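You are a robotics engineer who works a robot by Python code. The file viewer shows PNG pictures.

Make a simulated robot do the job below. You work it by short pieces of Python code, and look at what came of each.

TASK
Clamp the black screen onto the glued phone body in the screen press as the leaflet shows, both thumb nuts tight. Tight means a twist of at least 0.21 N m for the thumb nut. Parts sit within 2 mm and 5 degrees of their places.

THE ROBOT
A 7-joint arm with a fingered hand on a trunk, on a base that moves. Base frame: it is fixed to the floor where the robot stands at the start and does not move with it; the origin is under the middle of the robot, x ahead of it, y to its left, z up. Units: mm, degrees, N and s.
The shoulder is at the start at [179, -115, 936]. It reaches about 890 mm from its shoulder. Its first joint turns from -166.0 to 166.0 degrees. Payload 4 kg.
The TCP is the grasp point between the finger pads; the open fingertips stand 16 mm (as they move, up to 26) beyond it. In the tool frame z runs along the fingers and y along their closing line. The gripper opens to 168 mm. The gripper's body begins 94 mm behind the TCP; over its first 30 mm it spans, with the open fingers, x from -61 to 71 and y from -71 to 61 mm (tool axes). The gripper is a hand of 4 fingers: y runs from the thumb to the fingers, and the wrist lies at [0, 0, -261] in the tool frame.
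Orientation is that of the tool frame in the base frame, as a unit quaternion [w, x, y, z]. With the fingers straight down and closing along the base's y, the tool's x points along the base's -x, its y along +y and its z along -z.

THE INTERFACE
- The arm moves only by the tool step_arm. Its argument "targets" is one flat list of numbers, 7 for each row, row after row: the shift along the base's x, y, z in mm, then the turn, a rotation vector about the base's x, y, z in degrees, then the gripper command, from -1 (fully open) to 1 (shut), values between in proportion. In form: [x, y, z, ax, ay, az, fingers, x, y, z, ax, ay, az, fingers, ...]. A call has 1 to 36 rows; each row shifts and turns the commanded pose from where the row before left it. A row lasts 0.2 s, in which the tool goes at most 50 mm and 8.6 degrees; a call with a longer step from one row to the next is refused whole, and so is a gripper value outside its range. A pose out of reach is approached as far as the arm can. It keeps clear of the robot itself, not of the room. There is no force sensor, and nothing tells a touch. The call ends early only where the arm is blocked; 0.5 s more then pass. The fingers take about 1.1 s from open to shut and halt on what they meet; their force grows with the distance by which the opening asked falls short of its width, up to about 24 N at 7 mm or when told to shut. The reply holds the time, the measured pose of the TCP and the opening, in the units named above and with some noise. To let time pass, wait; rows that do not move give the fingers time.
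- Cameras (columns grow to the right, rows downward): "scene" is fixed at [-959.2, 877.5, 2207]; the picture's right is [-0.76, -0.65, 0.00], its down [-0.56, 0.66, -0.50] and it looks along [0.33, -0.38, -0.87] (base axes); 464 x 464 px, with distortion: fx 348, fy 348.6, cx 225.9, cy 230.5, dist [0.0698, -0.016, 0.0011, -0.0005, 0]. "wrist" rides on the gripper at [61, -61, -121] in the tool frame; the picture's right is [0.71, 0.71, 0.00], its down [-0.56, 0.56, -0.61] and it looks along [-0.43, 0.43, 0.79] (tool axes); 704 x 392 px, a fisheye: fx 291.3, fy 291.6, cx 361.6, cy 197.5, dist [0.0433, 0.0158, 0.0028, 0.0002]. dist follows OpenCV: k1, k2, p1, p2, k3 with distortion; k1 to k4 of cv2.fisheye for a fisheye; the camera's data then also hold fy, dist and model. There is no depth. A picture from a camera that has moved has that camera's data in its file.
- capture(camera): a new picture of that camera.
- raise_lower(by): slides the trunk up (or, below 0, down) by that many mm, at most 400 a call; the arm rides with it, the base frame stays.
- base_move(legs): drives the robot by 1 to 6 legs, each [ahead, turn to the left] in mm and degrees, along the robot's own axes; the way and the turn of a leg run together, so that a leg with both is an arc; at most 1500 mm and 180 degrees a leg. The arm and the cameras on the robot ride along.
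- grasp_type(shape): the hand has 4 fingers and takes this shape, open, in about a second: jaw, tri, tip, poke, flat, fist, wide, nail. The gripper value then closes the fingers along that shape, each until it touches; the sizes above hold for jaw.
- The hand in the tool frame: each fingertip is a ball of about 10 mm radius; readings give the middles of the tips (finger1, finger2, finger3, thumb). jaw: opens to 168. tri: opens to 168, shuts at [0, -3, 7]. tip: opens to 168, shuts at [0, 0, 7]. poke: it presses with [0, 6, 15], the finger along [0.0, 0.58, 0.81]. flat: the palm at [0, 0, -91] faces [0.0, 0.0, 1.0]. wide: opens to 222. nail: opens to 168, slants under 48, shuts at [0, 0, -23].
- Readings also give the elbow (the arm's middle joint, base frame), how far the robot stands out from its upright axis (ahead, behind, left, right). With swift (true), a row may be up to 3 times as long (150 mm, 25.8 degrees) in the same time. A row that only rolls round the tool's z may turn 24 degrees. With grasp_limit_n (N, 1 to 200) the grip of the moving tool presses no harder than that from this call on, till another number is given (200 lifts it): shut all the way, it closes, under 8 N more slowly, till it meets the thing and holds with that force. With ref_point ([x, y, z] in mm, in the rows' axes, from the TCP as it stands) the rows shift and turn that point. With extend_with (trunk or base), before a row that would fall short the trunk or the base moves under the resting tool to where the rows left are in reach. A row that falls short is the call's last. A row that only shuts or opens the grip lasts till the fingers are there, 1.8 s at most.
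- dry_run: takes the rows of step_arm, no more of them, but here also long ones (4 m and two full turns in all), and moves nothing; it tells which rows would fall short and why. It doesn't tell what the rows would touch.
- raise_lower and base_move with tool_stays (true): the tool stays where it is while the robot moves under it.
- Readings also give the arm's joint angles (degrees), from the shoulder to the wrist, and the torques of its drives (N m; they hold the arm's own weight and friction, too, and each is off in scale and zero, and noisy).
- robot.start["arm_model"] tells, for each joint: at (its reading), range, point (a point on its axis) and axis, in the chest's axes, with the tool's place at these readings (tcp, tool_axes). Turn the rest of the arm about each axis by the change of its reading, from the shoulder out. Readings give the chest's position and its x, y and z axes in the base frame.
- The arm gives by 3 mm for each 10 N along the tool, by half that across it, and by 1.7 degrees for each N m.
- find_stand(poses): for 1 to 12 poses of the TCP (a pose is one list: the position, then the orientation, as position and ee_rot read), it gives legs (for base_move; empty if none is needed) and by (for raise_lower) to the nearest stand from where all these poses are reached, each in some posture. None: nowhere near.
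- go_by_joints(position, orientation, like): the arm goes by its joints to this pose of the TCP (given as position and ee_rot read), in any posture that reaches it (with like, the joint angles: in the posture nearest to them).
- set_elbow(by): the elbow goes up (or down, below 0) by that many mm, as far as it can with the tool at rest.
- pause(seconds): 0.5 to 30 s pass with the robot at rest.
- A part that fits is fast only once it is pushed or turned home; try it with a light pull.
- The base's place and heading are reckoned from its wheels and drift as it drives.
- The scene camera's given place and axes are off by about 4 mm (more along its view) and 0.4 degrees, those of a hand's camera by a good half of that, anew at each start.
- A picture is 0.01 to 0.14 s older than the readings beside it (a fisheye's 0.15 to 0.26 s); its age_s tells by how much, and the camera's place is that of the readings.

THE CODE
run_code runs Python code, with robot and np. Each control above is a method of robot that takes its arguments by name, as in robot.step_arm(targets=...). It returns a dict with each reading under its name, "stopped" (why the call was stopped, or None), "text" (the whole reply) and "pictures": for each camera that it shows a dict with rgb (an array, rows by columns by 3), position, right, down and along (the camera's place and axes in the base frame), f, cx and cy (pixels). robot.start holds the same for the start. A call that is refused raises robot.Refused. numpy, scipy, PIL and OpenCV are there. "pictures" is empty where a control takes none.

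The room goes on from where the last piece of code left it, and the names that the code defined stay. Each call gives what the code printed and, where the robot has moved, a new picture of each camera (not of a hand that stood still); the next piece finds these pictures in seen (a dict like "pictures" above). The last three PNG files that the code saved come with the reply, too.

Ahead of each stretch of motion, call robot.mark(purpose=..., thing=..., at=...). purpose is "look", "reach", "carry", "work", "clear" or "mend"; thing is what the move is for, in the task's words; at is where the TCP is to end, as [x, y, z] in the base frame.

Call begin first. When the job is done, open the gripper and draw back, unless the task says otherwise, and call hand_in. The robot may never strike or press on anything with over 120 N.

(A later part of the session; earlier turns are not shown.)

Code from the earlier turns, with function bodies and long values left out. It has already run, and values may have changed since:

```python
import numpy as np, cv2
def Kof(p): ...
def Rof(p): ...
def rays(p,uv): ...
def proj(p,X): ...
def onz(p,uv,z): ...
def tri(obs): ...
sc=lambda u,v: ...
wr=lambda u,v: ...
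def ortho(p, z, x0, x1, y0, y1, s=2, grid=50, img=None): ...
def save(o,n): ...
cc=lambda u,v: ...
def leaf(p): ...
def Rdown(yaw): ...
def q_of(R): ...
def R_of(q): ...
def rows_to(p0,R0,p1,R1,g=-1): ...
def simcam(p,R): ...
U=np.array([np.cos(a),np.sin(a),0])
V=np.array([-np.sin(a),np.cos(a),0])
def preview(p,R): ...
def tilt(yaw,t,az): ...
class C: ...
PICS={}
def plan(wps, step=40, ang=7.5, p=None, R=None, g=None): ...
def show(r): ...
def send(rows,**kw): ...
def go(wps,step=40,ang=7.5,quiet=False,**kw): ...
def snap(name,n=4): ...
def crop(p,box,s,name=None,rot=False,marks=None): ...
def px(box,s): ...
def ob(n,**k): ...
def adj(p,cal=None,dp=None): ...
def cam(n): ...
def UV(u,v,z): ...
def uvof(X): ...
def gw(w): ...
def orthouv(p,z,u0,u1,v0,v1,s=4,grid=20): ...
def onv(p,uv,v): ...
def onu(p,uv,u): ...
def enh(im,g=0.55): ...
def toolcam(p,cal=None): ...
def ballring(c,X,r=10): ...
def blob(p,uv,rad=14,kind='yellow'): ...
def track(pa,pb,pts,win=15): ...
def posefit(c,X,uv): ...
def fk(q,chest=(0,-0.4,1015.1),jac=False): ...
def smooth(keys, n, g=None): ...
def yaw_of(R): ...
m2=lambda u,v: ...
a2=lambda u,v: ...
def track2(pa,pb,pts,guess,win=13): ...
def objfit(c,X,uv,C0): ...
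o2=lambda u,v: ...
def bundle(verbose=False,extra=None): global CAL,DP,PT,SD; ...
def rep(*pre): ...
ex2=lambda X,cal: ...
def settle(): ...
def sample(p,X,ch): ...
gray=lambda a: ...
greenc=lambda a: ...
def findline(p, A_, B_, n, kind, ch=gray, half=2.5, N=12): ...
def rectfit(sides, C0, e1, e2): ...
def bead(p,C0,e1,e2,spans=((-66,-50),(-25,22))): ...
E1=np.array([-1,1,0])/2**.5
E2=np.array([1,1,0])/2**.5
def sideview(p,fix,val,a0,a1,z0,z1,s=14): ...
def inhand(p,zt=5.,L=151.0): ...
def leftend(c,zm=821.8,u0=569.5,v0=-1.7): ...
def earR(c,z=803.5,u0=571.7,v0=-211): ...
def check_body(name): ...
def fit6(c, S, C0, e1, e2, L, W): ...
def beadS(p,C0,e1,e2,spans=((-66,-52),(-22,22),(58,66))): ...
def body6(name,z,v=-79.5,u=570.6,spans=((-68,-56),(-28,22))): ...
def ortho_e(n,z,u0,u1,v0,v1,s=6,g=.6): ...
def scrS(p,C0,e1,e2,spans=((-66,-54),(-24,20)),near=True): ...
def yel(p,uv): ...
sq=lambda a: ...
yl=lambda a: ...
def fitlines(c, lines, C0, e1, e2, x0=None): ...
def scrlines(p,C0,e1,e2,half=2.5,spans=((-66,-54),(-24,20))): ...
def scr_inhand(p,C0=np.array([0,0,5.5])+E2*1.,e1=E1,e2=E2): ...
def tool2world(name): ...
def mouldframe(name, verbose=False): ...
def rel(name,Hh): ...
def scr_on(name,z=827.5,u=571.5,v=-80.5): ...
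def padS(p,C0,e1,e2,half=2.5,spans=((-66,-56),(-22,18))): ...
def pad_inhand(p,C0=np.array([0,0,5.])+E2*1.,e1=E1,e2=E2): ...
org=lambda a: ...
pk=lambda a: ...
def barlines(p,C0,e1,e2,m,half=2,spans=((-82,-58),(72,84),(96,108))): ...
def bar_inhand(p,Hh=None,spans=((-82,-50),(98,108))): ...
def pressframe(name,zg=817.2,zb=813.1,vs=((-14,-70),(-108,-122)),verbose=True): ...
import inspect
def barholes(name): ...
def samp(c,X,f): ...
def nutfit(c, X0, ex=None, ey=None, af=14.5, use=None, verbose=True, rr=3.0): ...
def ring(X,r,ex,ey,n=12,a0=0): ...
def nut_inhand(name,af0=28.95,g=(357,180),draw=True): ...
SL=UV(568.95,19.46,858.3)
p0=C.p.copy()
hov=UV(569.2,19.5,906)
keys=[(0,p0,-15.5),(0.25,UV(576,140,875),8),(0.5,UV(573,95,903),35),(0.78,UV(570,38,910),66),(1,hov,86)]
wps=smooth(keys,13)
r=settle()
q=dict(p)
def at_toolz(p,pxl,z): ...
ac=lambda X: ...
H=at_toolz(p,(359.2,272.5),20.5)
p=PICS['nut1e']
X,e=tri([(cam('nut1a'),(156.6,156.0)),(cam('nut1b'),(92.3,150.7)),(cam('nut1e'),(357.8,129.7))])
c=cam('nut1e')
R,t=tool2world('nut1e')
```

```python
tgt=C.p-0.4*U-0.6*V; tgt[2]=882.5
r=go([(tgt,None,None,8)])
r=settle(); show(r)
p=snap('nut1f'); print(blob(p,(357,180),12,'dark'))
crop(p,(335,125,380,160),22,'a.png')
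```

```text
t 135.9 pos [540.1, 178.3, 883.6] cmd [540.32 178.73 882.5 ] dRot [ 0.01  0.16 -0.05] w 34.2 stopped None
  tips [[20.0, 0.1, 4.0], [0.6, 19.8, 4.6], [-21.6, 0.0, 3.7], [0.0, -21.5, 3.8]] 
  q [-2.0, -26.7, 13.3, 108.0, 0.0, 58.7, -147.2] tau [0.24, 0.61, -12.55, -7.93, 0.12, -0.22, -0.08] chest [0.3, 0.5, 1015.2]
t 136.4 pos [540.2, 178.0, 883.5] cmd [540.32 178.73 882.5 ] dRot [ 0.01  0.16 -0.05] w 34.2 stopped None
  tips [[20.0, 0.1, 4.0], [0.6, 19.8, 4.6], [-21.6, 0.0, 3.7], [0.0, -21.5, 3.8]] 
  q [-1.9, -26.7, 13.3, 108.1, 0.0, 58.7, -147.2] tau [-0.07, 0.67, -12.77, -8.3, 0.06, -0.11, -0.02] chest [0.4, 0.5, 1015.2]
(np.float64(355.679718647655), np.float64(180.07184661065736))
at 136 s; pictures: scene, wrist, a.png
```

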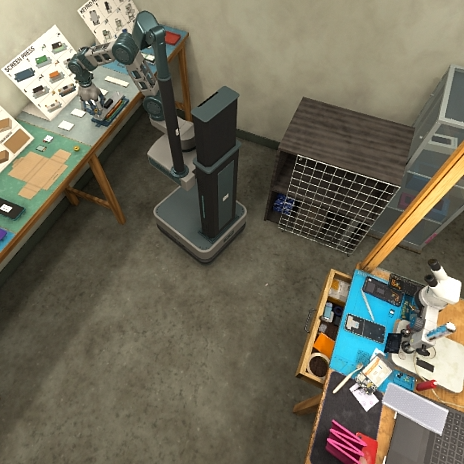

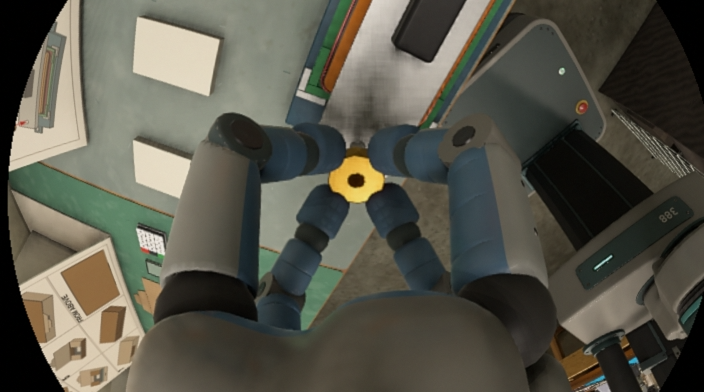

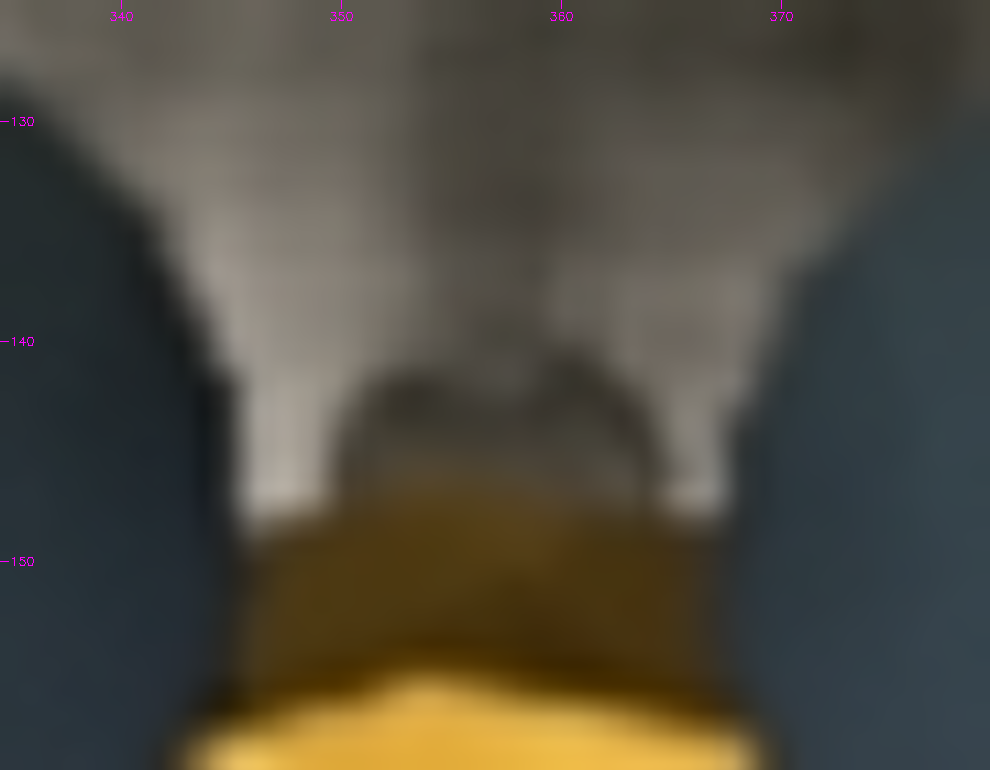

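```python
p=PICS['nut1f']
F=at_toolz(p,(357.1,146.6),43.3); N=at_toolz(p,(355.7,180.1),5.5); print('foot',ac(F),'nut',ac(N))
R,t=tool2world('nut1f'); d=R@(F-N); d[2]=0; print('shift',d, d@U, d@V)
tgt=C.p+0.8*d; tgt[2]=872.0
r=go([(tgt+[0,0,3],None,None,4),(tgt,None,None,1.5)])
r=settle(); show(r)
p=snap('nut1g'); print(blob(p,(357,180),12,'dark'))
crop(p,(320,130,395,210),12,'a.png')
```

```text
foot (1.03, 0.13, 43.3) nut (0.94, -0.1, 5.5)
shift [-0.28 -0.05  0.  ] -0.2831725048506684 0.029266274383768193
t 137.3 pos [540.3, 177.0, 875.0] cmd [540.1  178.69 872.  ] dRot [-0.08  0.08 -0.05] w 34.2 stopped None
  tips [[20.0, 0.1, 4.0], [0.3, 19.5, 3.8], [-21.6, 0.0, 3.7], [0.0, -21.5, 3.8]] 
  q [-1.8, -26.9, 14.1, 108.9, 0.0, 57.0, -147.2] tau [0.06, 0.24, -9.99, -6.63, -0.16, -0.18, 0.0] chest [0.1, 0.4, 1015.3]
t 137.8 pos [540.4, 177.0, 875.0] cmd [540.1  178.69 872.  ] dRot [-0.08  0.08 -0.05] w 34.2 stopped None
  tips [[20.0, 0.1, 4.0], [0.3, 19.5, 3.8], [-21.6, 0.0, 3.7], [0.0, -21.5, 3.8]] 
  q [-1.8, -26.9, 14.1, 108.9, -0.1, 57.0, -147.2] tau [0.02, 0.5, -10.94, -6.56, -0.01, -0.17, -0.01] chest [0.1, 0.4, 1015.2]
(np.float64(355.734416732772), np.float64(180.46501755126496))
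at 138 s; pictures: scene, wrist, a.png
```

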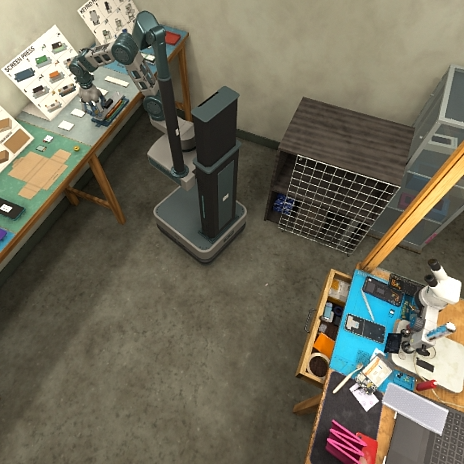

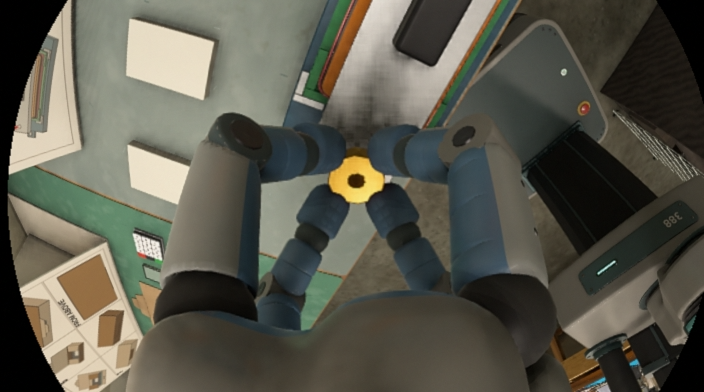

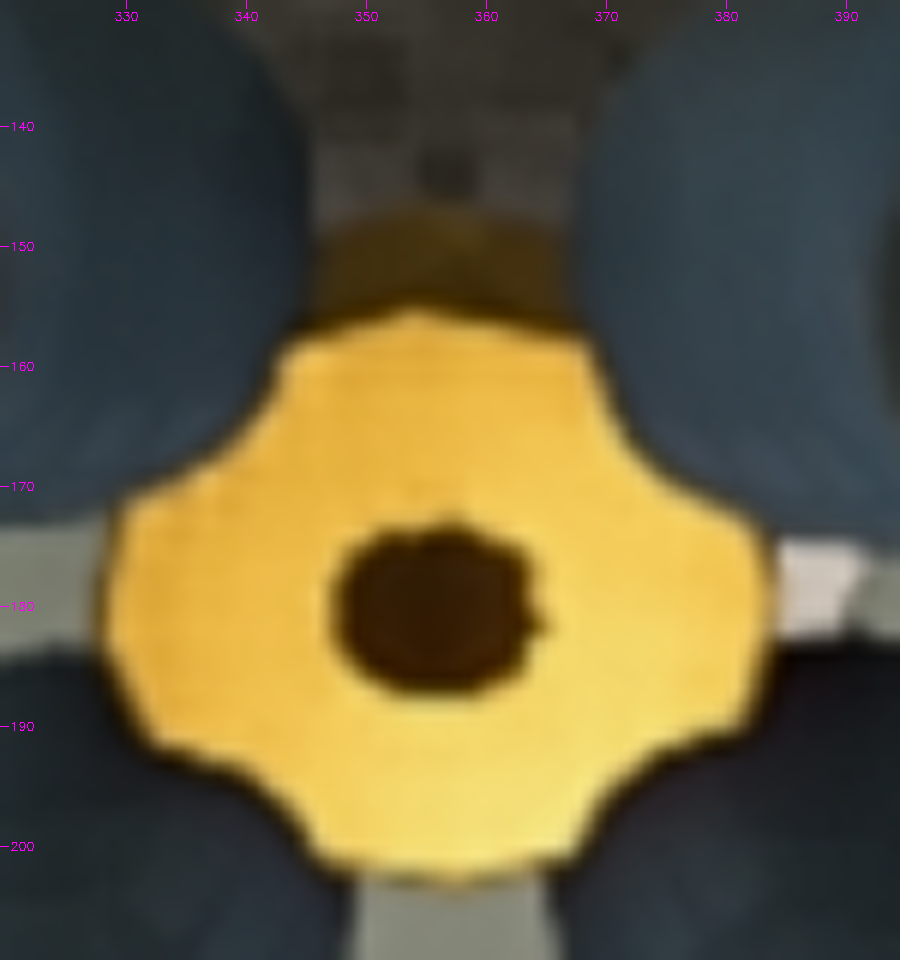

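```python
from scipy.spatial.transform import Rotation as Rot
def roll(deg,step=23.5,g=None,quiet=False,**kw):
    n=int(np.ceil(abs(deg)/step-1e-9)); g=C.g if g is None else g
    rows=[[0,0,0,0,0,deg/n,g] for i in range(n)]
    r=send(rows,**kw); C.R=Rot.from_rotvec([0,0,deg],degrees=True)*C.R; C.g=g
    if not quiet: show(r)
    if r['stopped']: print(r['text'])
    return r
def tq(n=8):
    rs=[robot.capture(camera='wrist') for i in range(n)]
    if 'joint torques' not in rs[0]: return None
    return np.mean([r['joint torques'] for r in rs],0).round(3),np.mean([r['position'] for r in rs],0).round(2)
print(tq())
robot.mark(purpose='work',thing='first thumb nut',at=[float(x) for x in C.p])
r=roll(-114,step=14.5)
r=settle(); show(r); print(tq())
p=snap('nut1h'); print(blob(p,(357,180),12,'dark'))
crop(p,(320,130,395,210),12,'a.png')
```

```text
None
t 139.9 pos [540.2, 178.4, 874.8] cmd [540.1  178.69 872.  ] dRot [-0.08  0.14 -0.35] w 33.9 stopped None
  tips [[20.0, 0.1, 4.0], [-0.5, 19.2, 3.4], [-21.6, 0.0, 3.7], [0.0, -21.5, 3.8]] 
  q [-18.1, -3.4, 11.9, 112.2, 0.2, 56.0, -40.3] tau [0.88, 2.37, -11.68, -6.63, 1.06, 0.34, 0.02] chest [0.6, 0.8, 1015.1]
t 140.4 pos [540.2, 178.6, 874.7] cmd [540.1  178.69 872.  ] dRot [-0.11  0.03 -0.35] w 33.9 stopped None
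  tips [[20.0, 0.1, 4.0], [-0.5, 19.2, 3.4], [-21.6, 0.0, 3.7], [0.0, -21.5, 3.8]] 
  q [-18.2, -3.4, 11.9, 112.2, 0.2, 55.9, -40.3] tau [0.94, 1.28, -11.48, -7.03, 0.8, 0.34, -0.04] chest [0.4, 0.7, 1015.0]
None
(np.float64(356.34791153654953), np.float64(180.21911235968045))
at 140 s; pictures: scene, wrist, a.png
```

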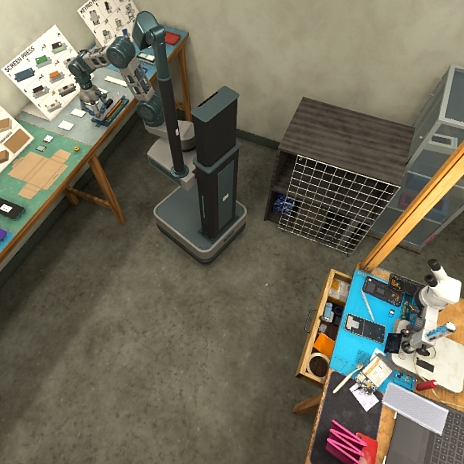

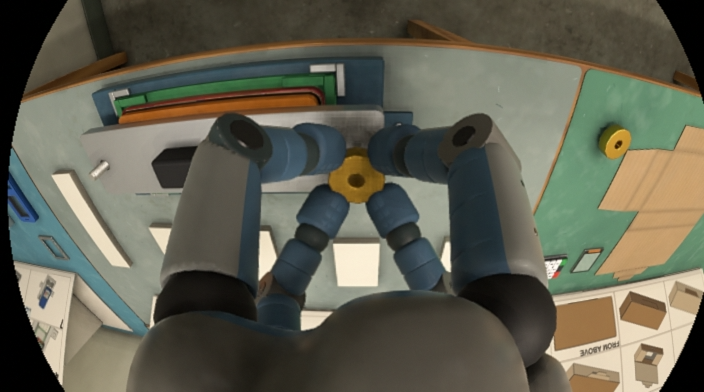

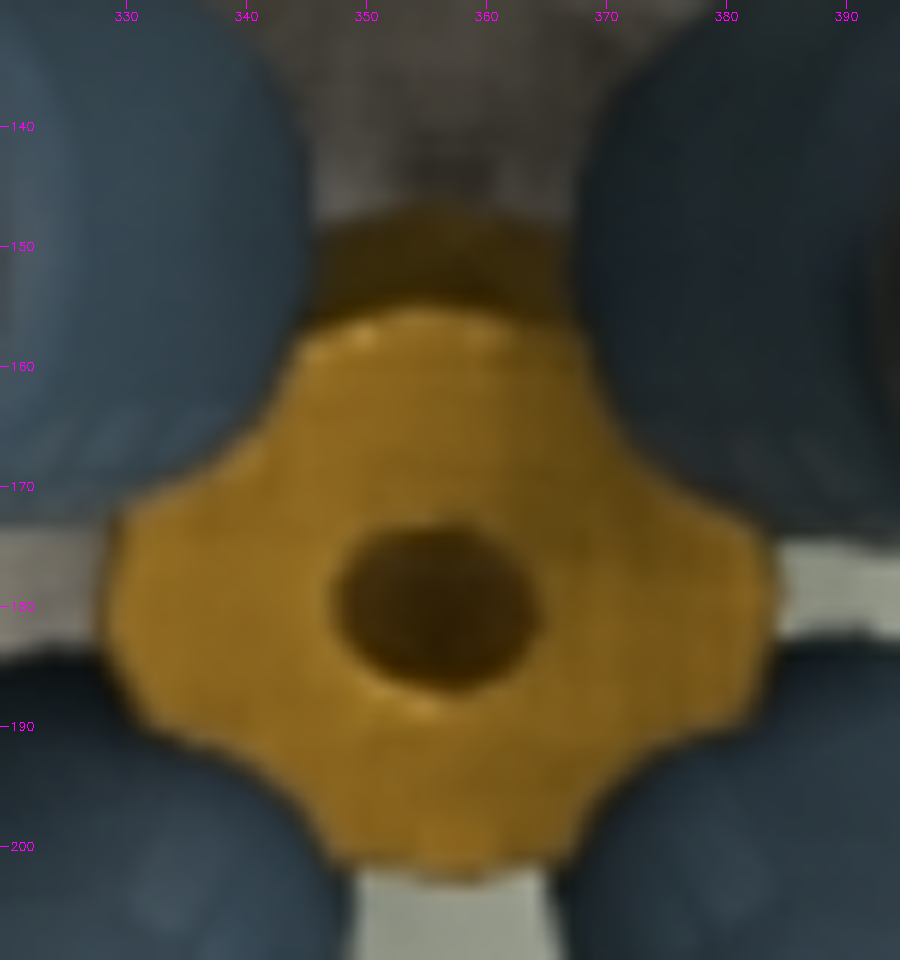

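```python
for n in ('nut1e','nut1g','nut1h'):
    R,t=tool2world(n); p=PICS[n]; h=blob(p,(357,180),12,'dark')
    print(n,'tcp',uvof(t).round(2),'nut',[uvof(R@at_toolz(p,h,z)+t).round(2).tolist() for z in (5.5,7.5)])
save(ortho_e('nut1h',840.2,505,635,-60,70,7,.7),'a.png')
save(ortho_e('nut1e',840.2,505,635,-60,70,7,.7),'b.png')
save(ortho_e('nut1b',840.2,505,635,-60,70,7,.7),'c.png')
```

```text
nut1e tcp [567.46  19.6  907.14] nut [[567.18, 20.5, 901.65], [566.65, 21.77, 899.65]]
nut1g tcp [566.86  17.68 875.76] nut [[566.45, 18.8, 870.27], [565.92, 20.07, 868.27]]
nut1h tcp [569.38  19.91 873.08] nut [[570.41, 20.14, 867.58], [571.78, 20.1, 865.58]]
at 140 s; pictures: a.png, b.png, c.png
```

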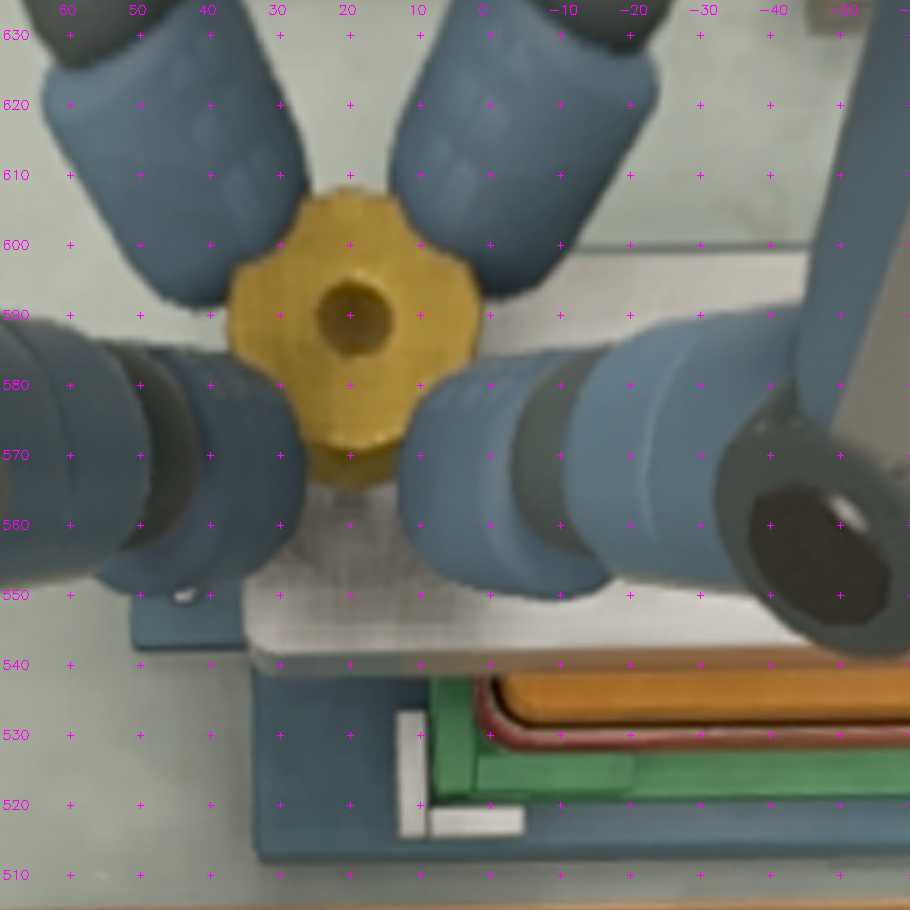

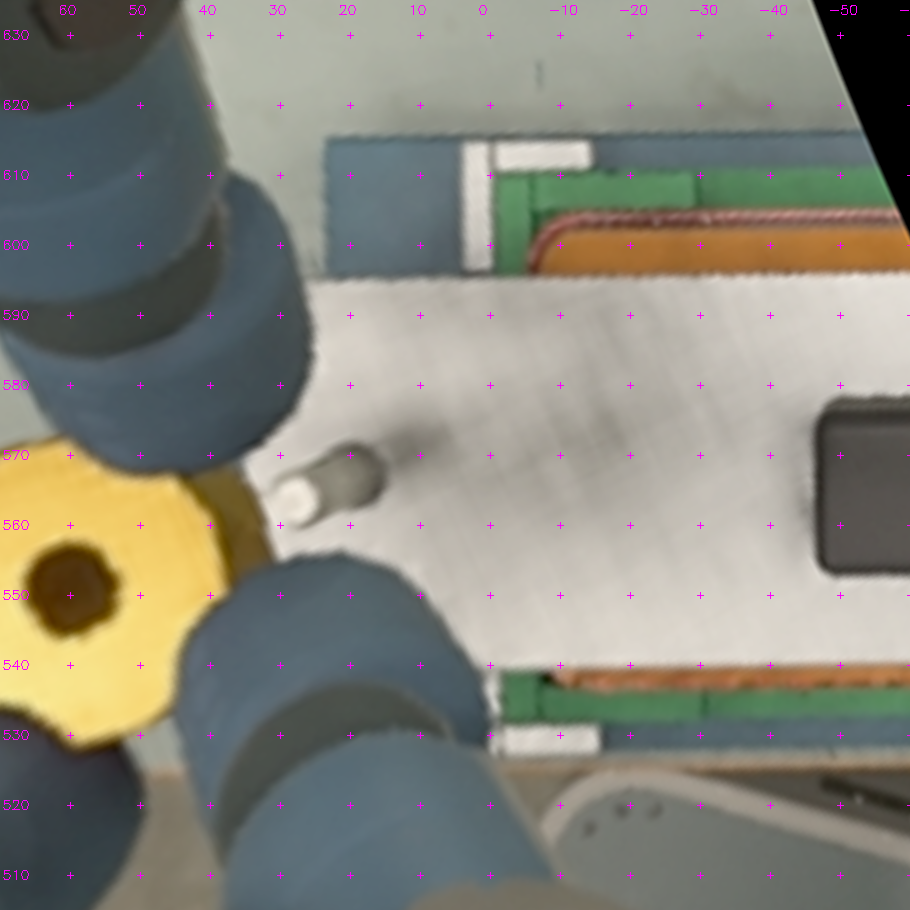

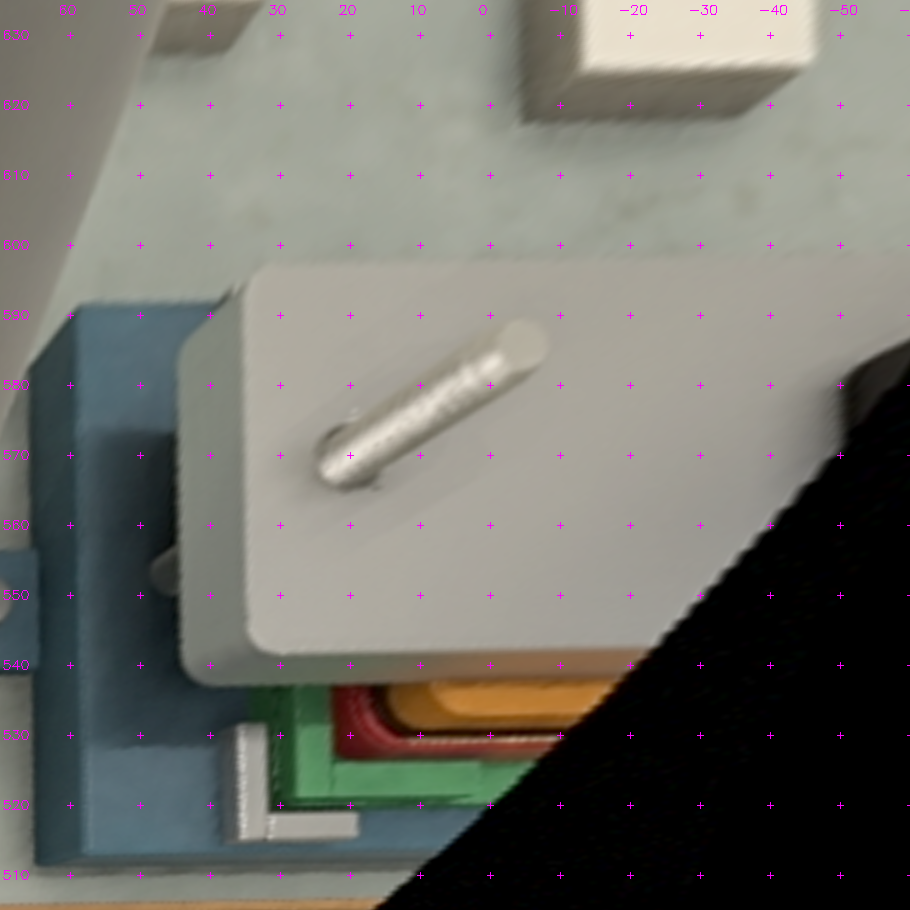

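```python
r=roll(-196,step=20)
r=settle(); show(r)
p=snap('nut1i'); print(blob(p,(357,180),12,'dark'))
crop(p,(320,130,395,210),12,'a.png')
```

```text
t 142.8 pos [540.3, 178.2, 872.8] cmd [540.1  178.69 872.  ] dRot [-0.3  -0.13 -0.05] w 33.9 stopped None
  tips [[20.0, 0.1, 4.0], [0.0, 18.7, 4.5], [-21.6, 0.0, 3.7], [0.0, -21.5, 3.8]] 
  q [-42.9, 32.5, 15.3, 107.5, 0.4, 57.1, 144.1] tau [0.0, -0.2, -13.28, -8.02, 0.1, -0.19, -0.04] chest [0.4, 0.4, 1015.0]
t 143.3 pos [540.2, 178.7, 872.9] cmd [540.1  178.69 872.  ] dRot [-0.3  -0.13  0.42] w 33.9 stopped None
  tips [[20.0, 0.1, 4.0], [0.0, 18.7, 4.5], [-21.6, 0.0, 3.7], [0.0, -21.5, 3.8]] 
  q [-42.9, 32.4, 15.3, 107.5, 0.5, 57.1, 143.8] tau [0.12, 0.32, -13.14, -8.31, 0.08, -0.14, -0.07] chest [0.4, 0.6, 1015.0]
(np.float64(355.51834405023214), np.float64(179.81395353123196))
at 143 s; pictures: scene, wrist, a.png
```

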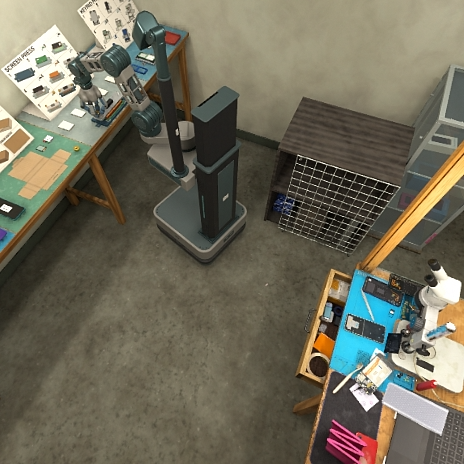

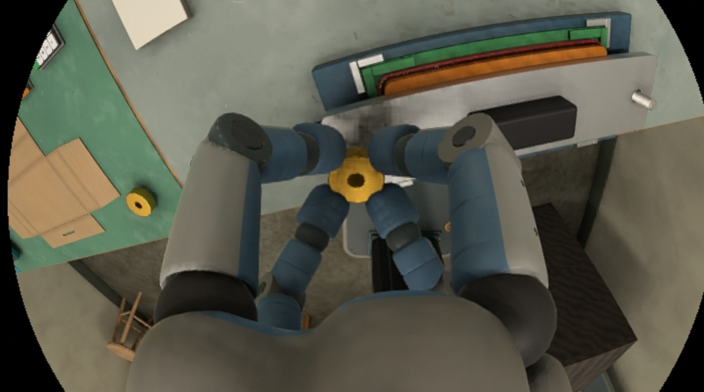

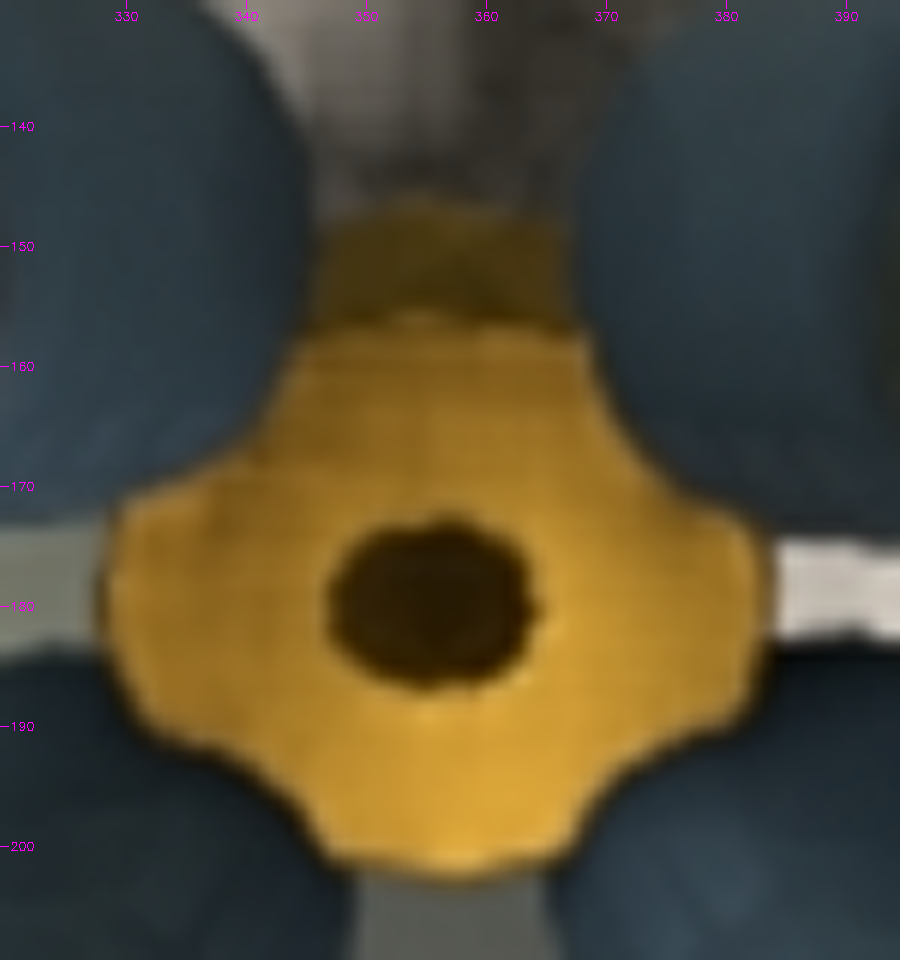

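```python
r=go([(C.p+[0,0,1.8],None,None)])
r=settle(); show(r)
p=snap('nut1j'); print(blob(p,(357,180),12,'dark'))
```

```text
t 143.7 pos [539.5, 177.7, 875.0] cmd [540.1  178.69 873.8 ] dRot [-0.3  -0.13  0.42] w 33.9 stopped None
  tips [[20.0, 0.1, 4.0], [0.0, 18.7, 4.5], [-21.6, 0.0, 3.7], [0.0, -21.5, 3.8]] 
  q [-42.9, 32.3, 15.2, 107.4, 0.5, 57.3, 143.8] tau [0.21, 0.4, -13.33, -8.69, 0.01, -0.11, -0.01] chest [0.4, 0.6, 1015.0]
t 144.2 pos [539.6, 177.7, 875.2] cmd [540.1  178.69 873.8 ] dRot [-0.3  -0.13  0.42] w 33.9 stopped None
  tips [[20.0, 0.1, 4.0], [0.0, 18.7, 4.5], [-21.6, 0.0, 3.7], [0.0, -21.5, 3.8]] 
  q [-42.9, 32.3, 15.2, 107.4, 0.5, 57.3, 143.8] tau [-0.07, 0.34, -12.93, -8.41, -0.01, -0.2, 0.0] chest [0.4, 0.6, 1015.0]
(np.float64(355.53941408383713), np.float64(179.8169067728906))
at 144 s; pictures: scene, wrist
```

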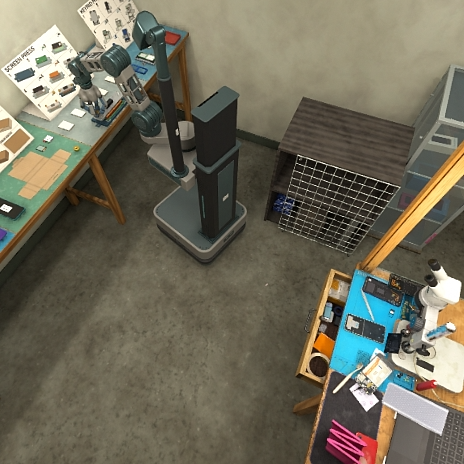

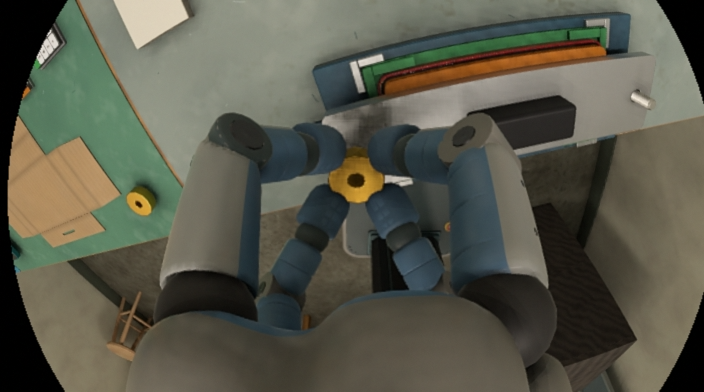

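```python
robot.mark(purpose='mend',thing='first thumb nut',at=[float(C.p[0]),float(C.p[1]),870.0])
tgt=C.p.copy(); tgt[2]=870.0
r=go([(tgt,None,None,1.3)])
r=settle(); show(r)
p=snap('nut1k'); print(blob(p,(357,180),12,'dark'))
crop(p,(320,130,395,210),12,'a.png')
```

```text
t 145.0 pos [538.9, 177.6, 871.7] cmd [540.1  178.69 870.  ] dRot [-0.26 -0.02  0.42] w 33.9 stopped None
  tips [[20.0, 0.1, 4.0], [0.0, 18.7, 4.5], [-21.6, 0.0, 3.7], [0.0, -21.5, 3.8]] 
  q [-42.9, 32.5, 15.3, 107.9, 0.4, 56.7, 143.7] tau [-0.27, 0.64, -12.86, -7.97, -0.07, -0.21, -0.03] chest [0.4, 0.5, 1015.0]
t 145.5 pos [538.9, 177.6, 871.8] cmd [540.1  178.69 870.  ] dRot [-0.3  -0.13  0.42] w 33.9 stopped None
  tips [[20.0, 0.1, 4.0], [0.0, 18.7, 4.5], [-21.6, 0.0, 3.7], [0.0, -21.5, 3.8]] 
  q [-42.9, 32.5, 15.3, 107.9, 0.4, 56.7, 143.7] tau [0.05, 0.58, -13.1, -8.14, 0.05, -0.15, 0.01] chest [0.4, 0.6, 1015.0]
(np.float64(355.4971734830839), np.float64(179.84059528839072))
at 146 s; pictures: scene, wrist, a.png
```

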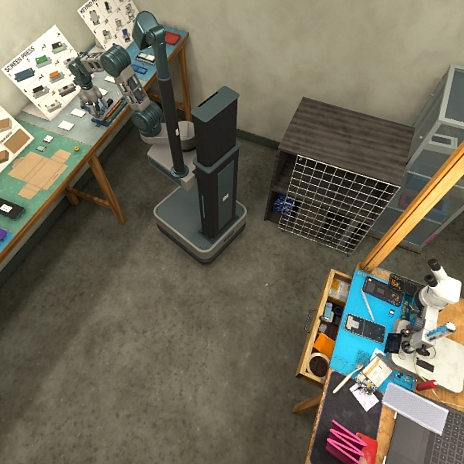

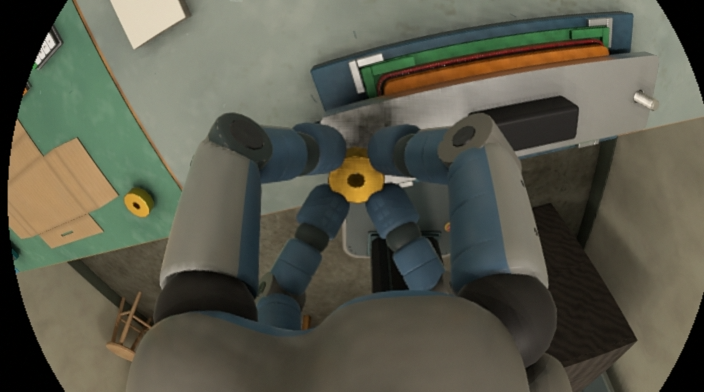

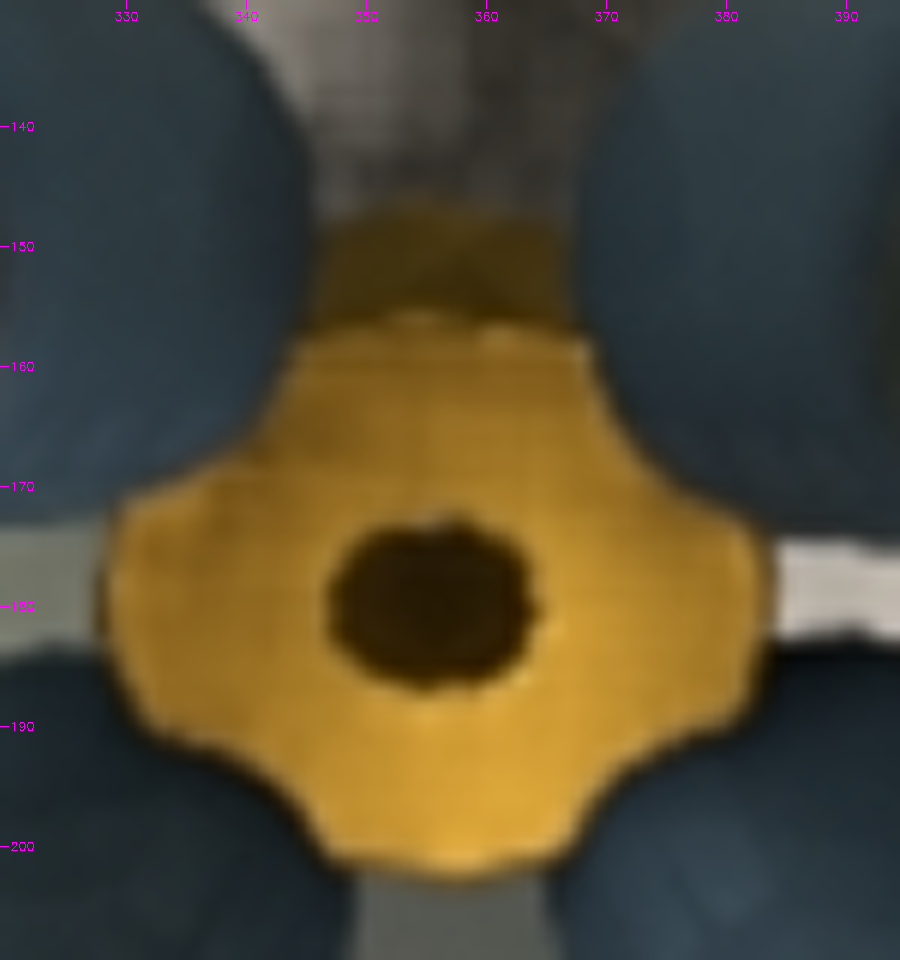

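```python
for z in (868.0,866.0,864.0):
    tgt=C.p.copy(); tgt[2]=z
    r=go([(tgt,None,None,2.0)])
    if r['joint torques'][2]>-12.3 or r['position'][2]-z>2.6: break
r=settle(); show(r)
p=snap('nut1l'); print(blob(p,(357,180),12,'dark'))
crop(p,(320,130,395,210),12,'a.png')
```

```text
t 146.1 pos [539.7, 179.0, 868.6] cmd [540.1  178.69 868.  ] dRot [-0.26 -0.02  0.42] w 33.9 stopped None
  tips [[20.0, 0.1, 4.0], [0.0, 18.7, 4.5], [-21.6, 0.0, 3.7], [0.0, -21.5, 3.8]] 
  q [-42.9, 32.5, 15.6, 108.0, 0.4, 56.3, 143.7] tau [0.5, 0.38, -12.73, -8.31, 0.1, -0.1, -0.09] chest [0.3, 0.6, 1015.0]
t 146.6 pos [539.3, 178.0, 866.9] cmd [540.1  178.69 866.  ] dRot [-0.26 -0.02  0.42] w 33.9 stopped None
  tips [[20.0, 0.1, 4.0], [0.0, 18.7, 4.5], [-21.6, 0.0, 3.7], [0.0, -21.5, 3.8]] 
  q [-42.9, 32.5, 15.9, 108.1, 0.4, 55.9, 143.7] tau [-0.03, 0.41, -13.3, -7.87, 0.02, -0.23, -0.01] chest [0.4, 0.6, 1015.0]
t 147.1 pos [540.9, 177.4, 865.7] cmd [540.1  178.69 864.  ] dRot [-0.3  -0.13  0.42] w 33.9 stopped None
  tips [[20.0, 0.1, 4.0], [0.0, 18.7, 4.5], [-21.6, 0.0, 3.7], [0.0, -21.5, 3.8]] 
  q [-42.9, 32.5, 16.0, 108.2, 0.4, 55.7, 143.7] tau [0.0, 0.52, -12.97, -7.86, 0.0, -0.28, -0.02] chest [0.4, 0.6, 1015.0]
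t 147.6 pos [540.9, 177.4, 865.7] cmd [540.1  178.69 864.  ] dRot [-0.3  -0.13  0.42] w 33.9 stopped None
  tips [[20.0, 0.1, 4.0], [0.0, 18.7, 4.5], [-21.6, 0.0, 3.7], [0.0, -21.5, 3.8]] 
  q [-42.9, 32.5, 16.0, 108.2, 0.4, 55.7, 143.7] tau [0.12, 0.23, -13.2, -8.39, 0.02, -0.14, -0.03] chest [0.4, 0.6, 1015.0]
(np.float64(354.4893594381783), np.float64(178.64629954000034))
at 148 s; pictures: scene, wrist, a.png
```

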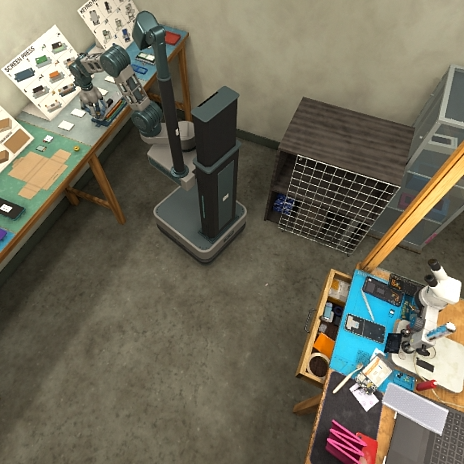

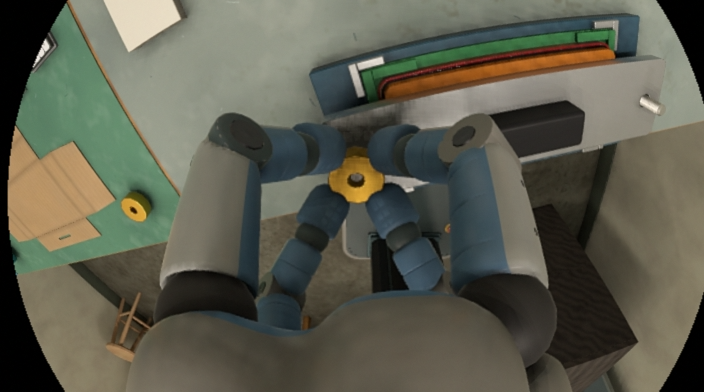

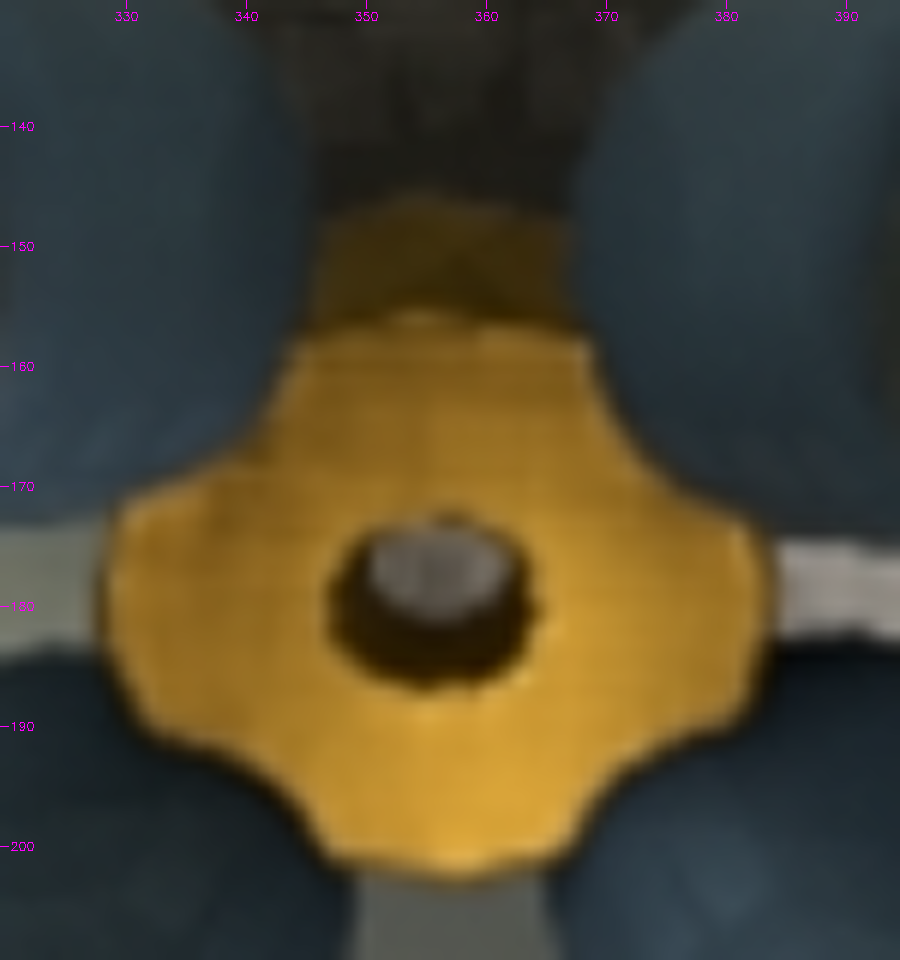

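```python
robot.mark(purpose='carry',thing='first thumb nut',at=[float(C.p[0]),float(C.p[1]),857.0])
for z in (862.0,860.0,858.0,856.0):
    tgt=C.p.copy(); tgt[2]=z
    r=go([(tgt,None,None,2.0)])
    if r['joint torques'][2]>-12.3 or r['position'][2]-z>2.6: break
r=settle(); show(r)
p=snap('nut1m')
crop(p,(320,130,395,210),12,'a.png')
```

```text
t 148.2 pos [540.3, 177.8, 862.5] cmd [540.1  178.69 862.  ] dRot [-0.26 -0.02  0.42] w 33.9 stopped None
  tips [[20.0, 0.1, 4.0], [0.3, 19.4, 4.2], [-21.6, 0.0, 3.7], [0.0, -21.5, 3.8]] 
  q [-43.0, 32.5, 16.2, 108.5, 0.4, 55.3, 143.8] tau [-0.32, 0.87, -13.98, -8.58, -0.13, -0.5, -0.02] chest [0.3, 0.6, 1015.0]
t 148.8 pos [540.2, 177.7, 862.2] cmd [540.1  178.69 860.  ] dRot [-0.15 -0.06 -0.05] w 33.9 stopped None
  tips [[20.2, 0.3, 4.0], [0.3, 19.4, 4.2], [-21.6, 0.0, 3.7], [0.0, -21.5, 3.8]] 
  q [-43.0, 32.6, 16.3, 108.5, 0.3, 55.1, 144.2] tau [-0.22, 0.97, -12.04, -7.28, 0.22, -0.49, 0.05] chest [0.1, 0.5, 1015.1]
t 149.3 pos [540.2, 177.7, 862.2] cmd [540.1  178.69 860.  ] dRot [-0.15 -0.06 -0.05] w 33.9 stopped None
  tips [[20.2, 0.3, 4.0], [0.3, 19.4, 4.2], [-21.6, 0.0, 3.7], [0.0, -21.5, 3.8]] 
  q [-43.0, 32.6, 16.2, 108.6, 0.3, 55.1, 144.2] tau [0.05, 0.63, -12.18, -7.1, 0.14, -0.35, 0.0] chest [0.1, 0.5, 1015.1]
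at 149 s; pictures: scene, wrist, a.png
```

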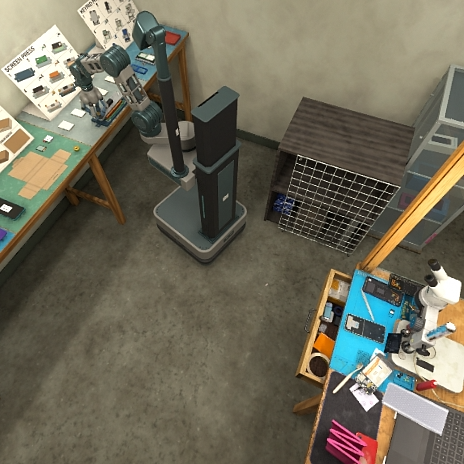

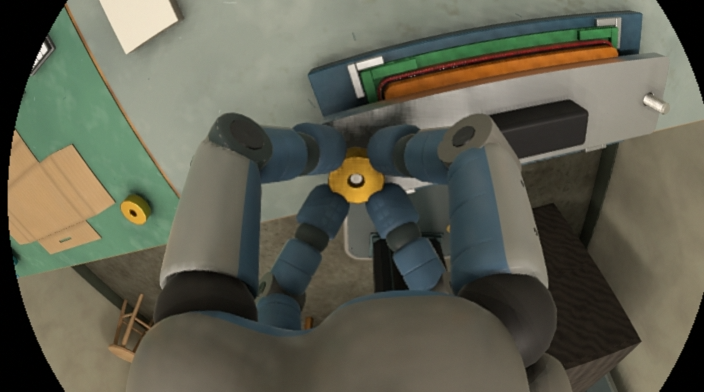

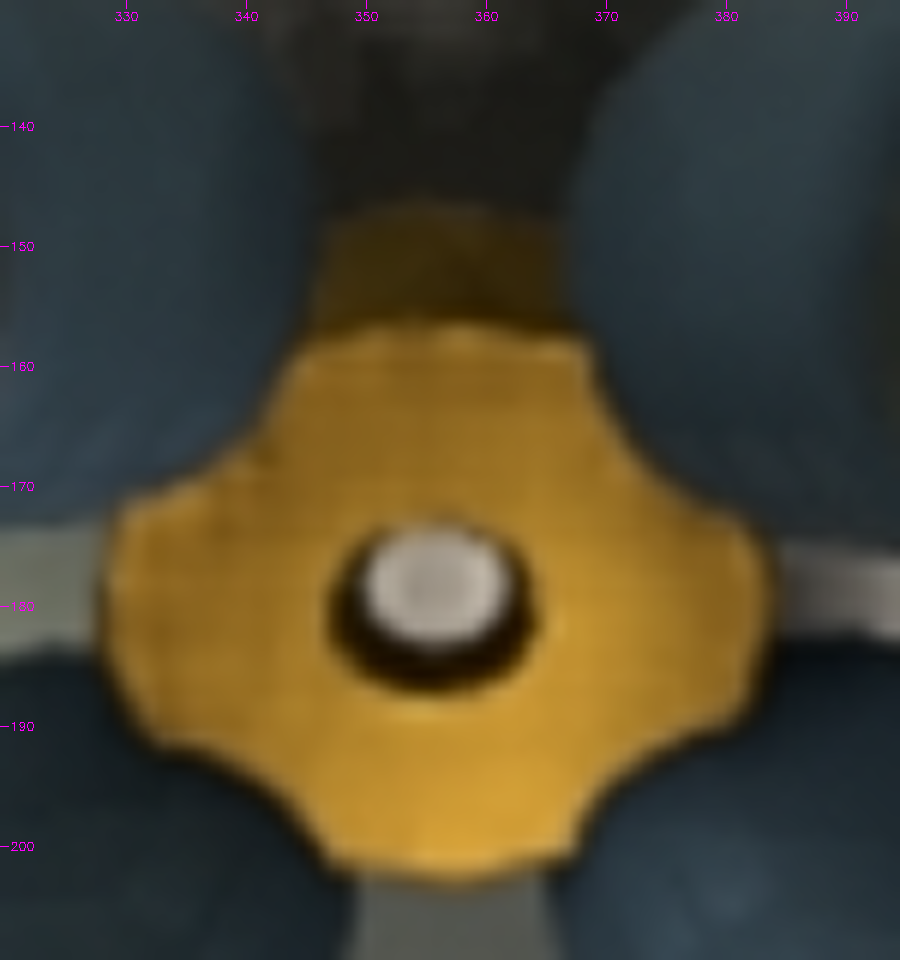

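```python
robot.mark(purpose='work',thing='first thumb nut',at=[float(x) for x in C.p])
r=go([(None,None,gw(42))])
r=roll(300)
r=settle(); show(r)
p=snap('nut1n')
crop(p,(320,130,395,210),12,'a.png')
```

```text
t 150.6 pos [539.8, 178.3, 861.6] cmd [540.1  178.69 860.  ] dRot [-0.26 -0.02 -0.05] w 41.6 stopped None
  tips [[28.9, 0.1, 6.0], [-0.8, 28.9, 6.4], [-29.1, 0.3, 5.6], [-0.1, -28.9, 5.7]] 
  q [-43.0, 32.6, 16.4, 108.6, 0.4, 55.0, 144.2] tau [-0.12, 0.32, -12.91, -8.03, -0.02, -0.14, -0.02] chest [0.3, 0.6, 1015.0]
t 153.7 pos [540.1, 178.7, 861.4] cmd [540.1  178.69 860.  ] dRot [-0.23  0.11  0.35] w 42.8 stopped None
  tips [[29.5, 0.3, 6.3], [-0.3, 30.5, 6.1], [-30.2, -0.4, 6.1], [0.0, -31.1, 6.9]] 
  q [-3.4, -24.9, 15.2, 110.4, 0.2, 54.6, -138.2] tau [-0.32, 1.05, -12.87, -7.65, -0.09, -0.21, 0.02] chest [0.3, 0.6, 1015.3]
t 154.2 pos [540.0, 178.7, 861.3] cmd [540.1  178.69 860.  ] dRot [-0.14  0.18  0.03] w 42.8 stopped None
  tips [[29.5, 0.3, 6.3], [-0.3, 30.5, 6.1], [-30.2, -0.4, 6.1], [0.0, -31.1, 6.9]] 
  q [-3.5, -24.8, 15.1, 110.5, 0.1, 54.5, -137.9] tau [-0.09, 0.46, -12.62, -7.55, 0.04, -0.13, 0.01] chest [0.3, 0.5, 1015.3]
at 154 s; pictures: scene, wrist, a.png
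```

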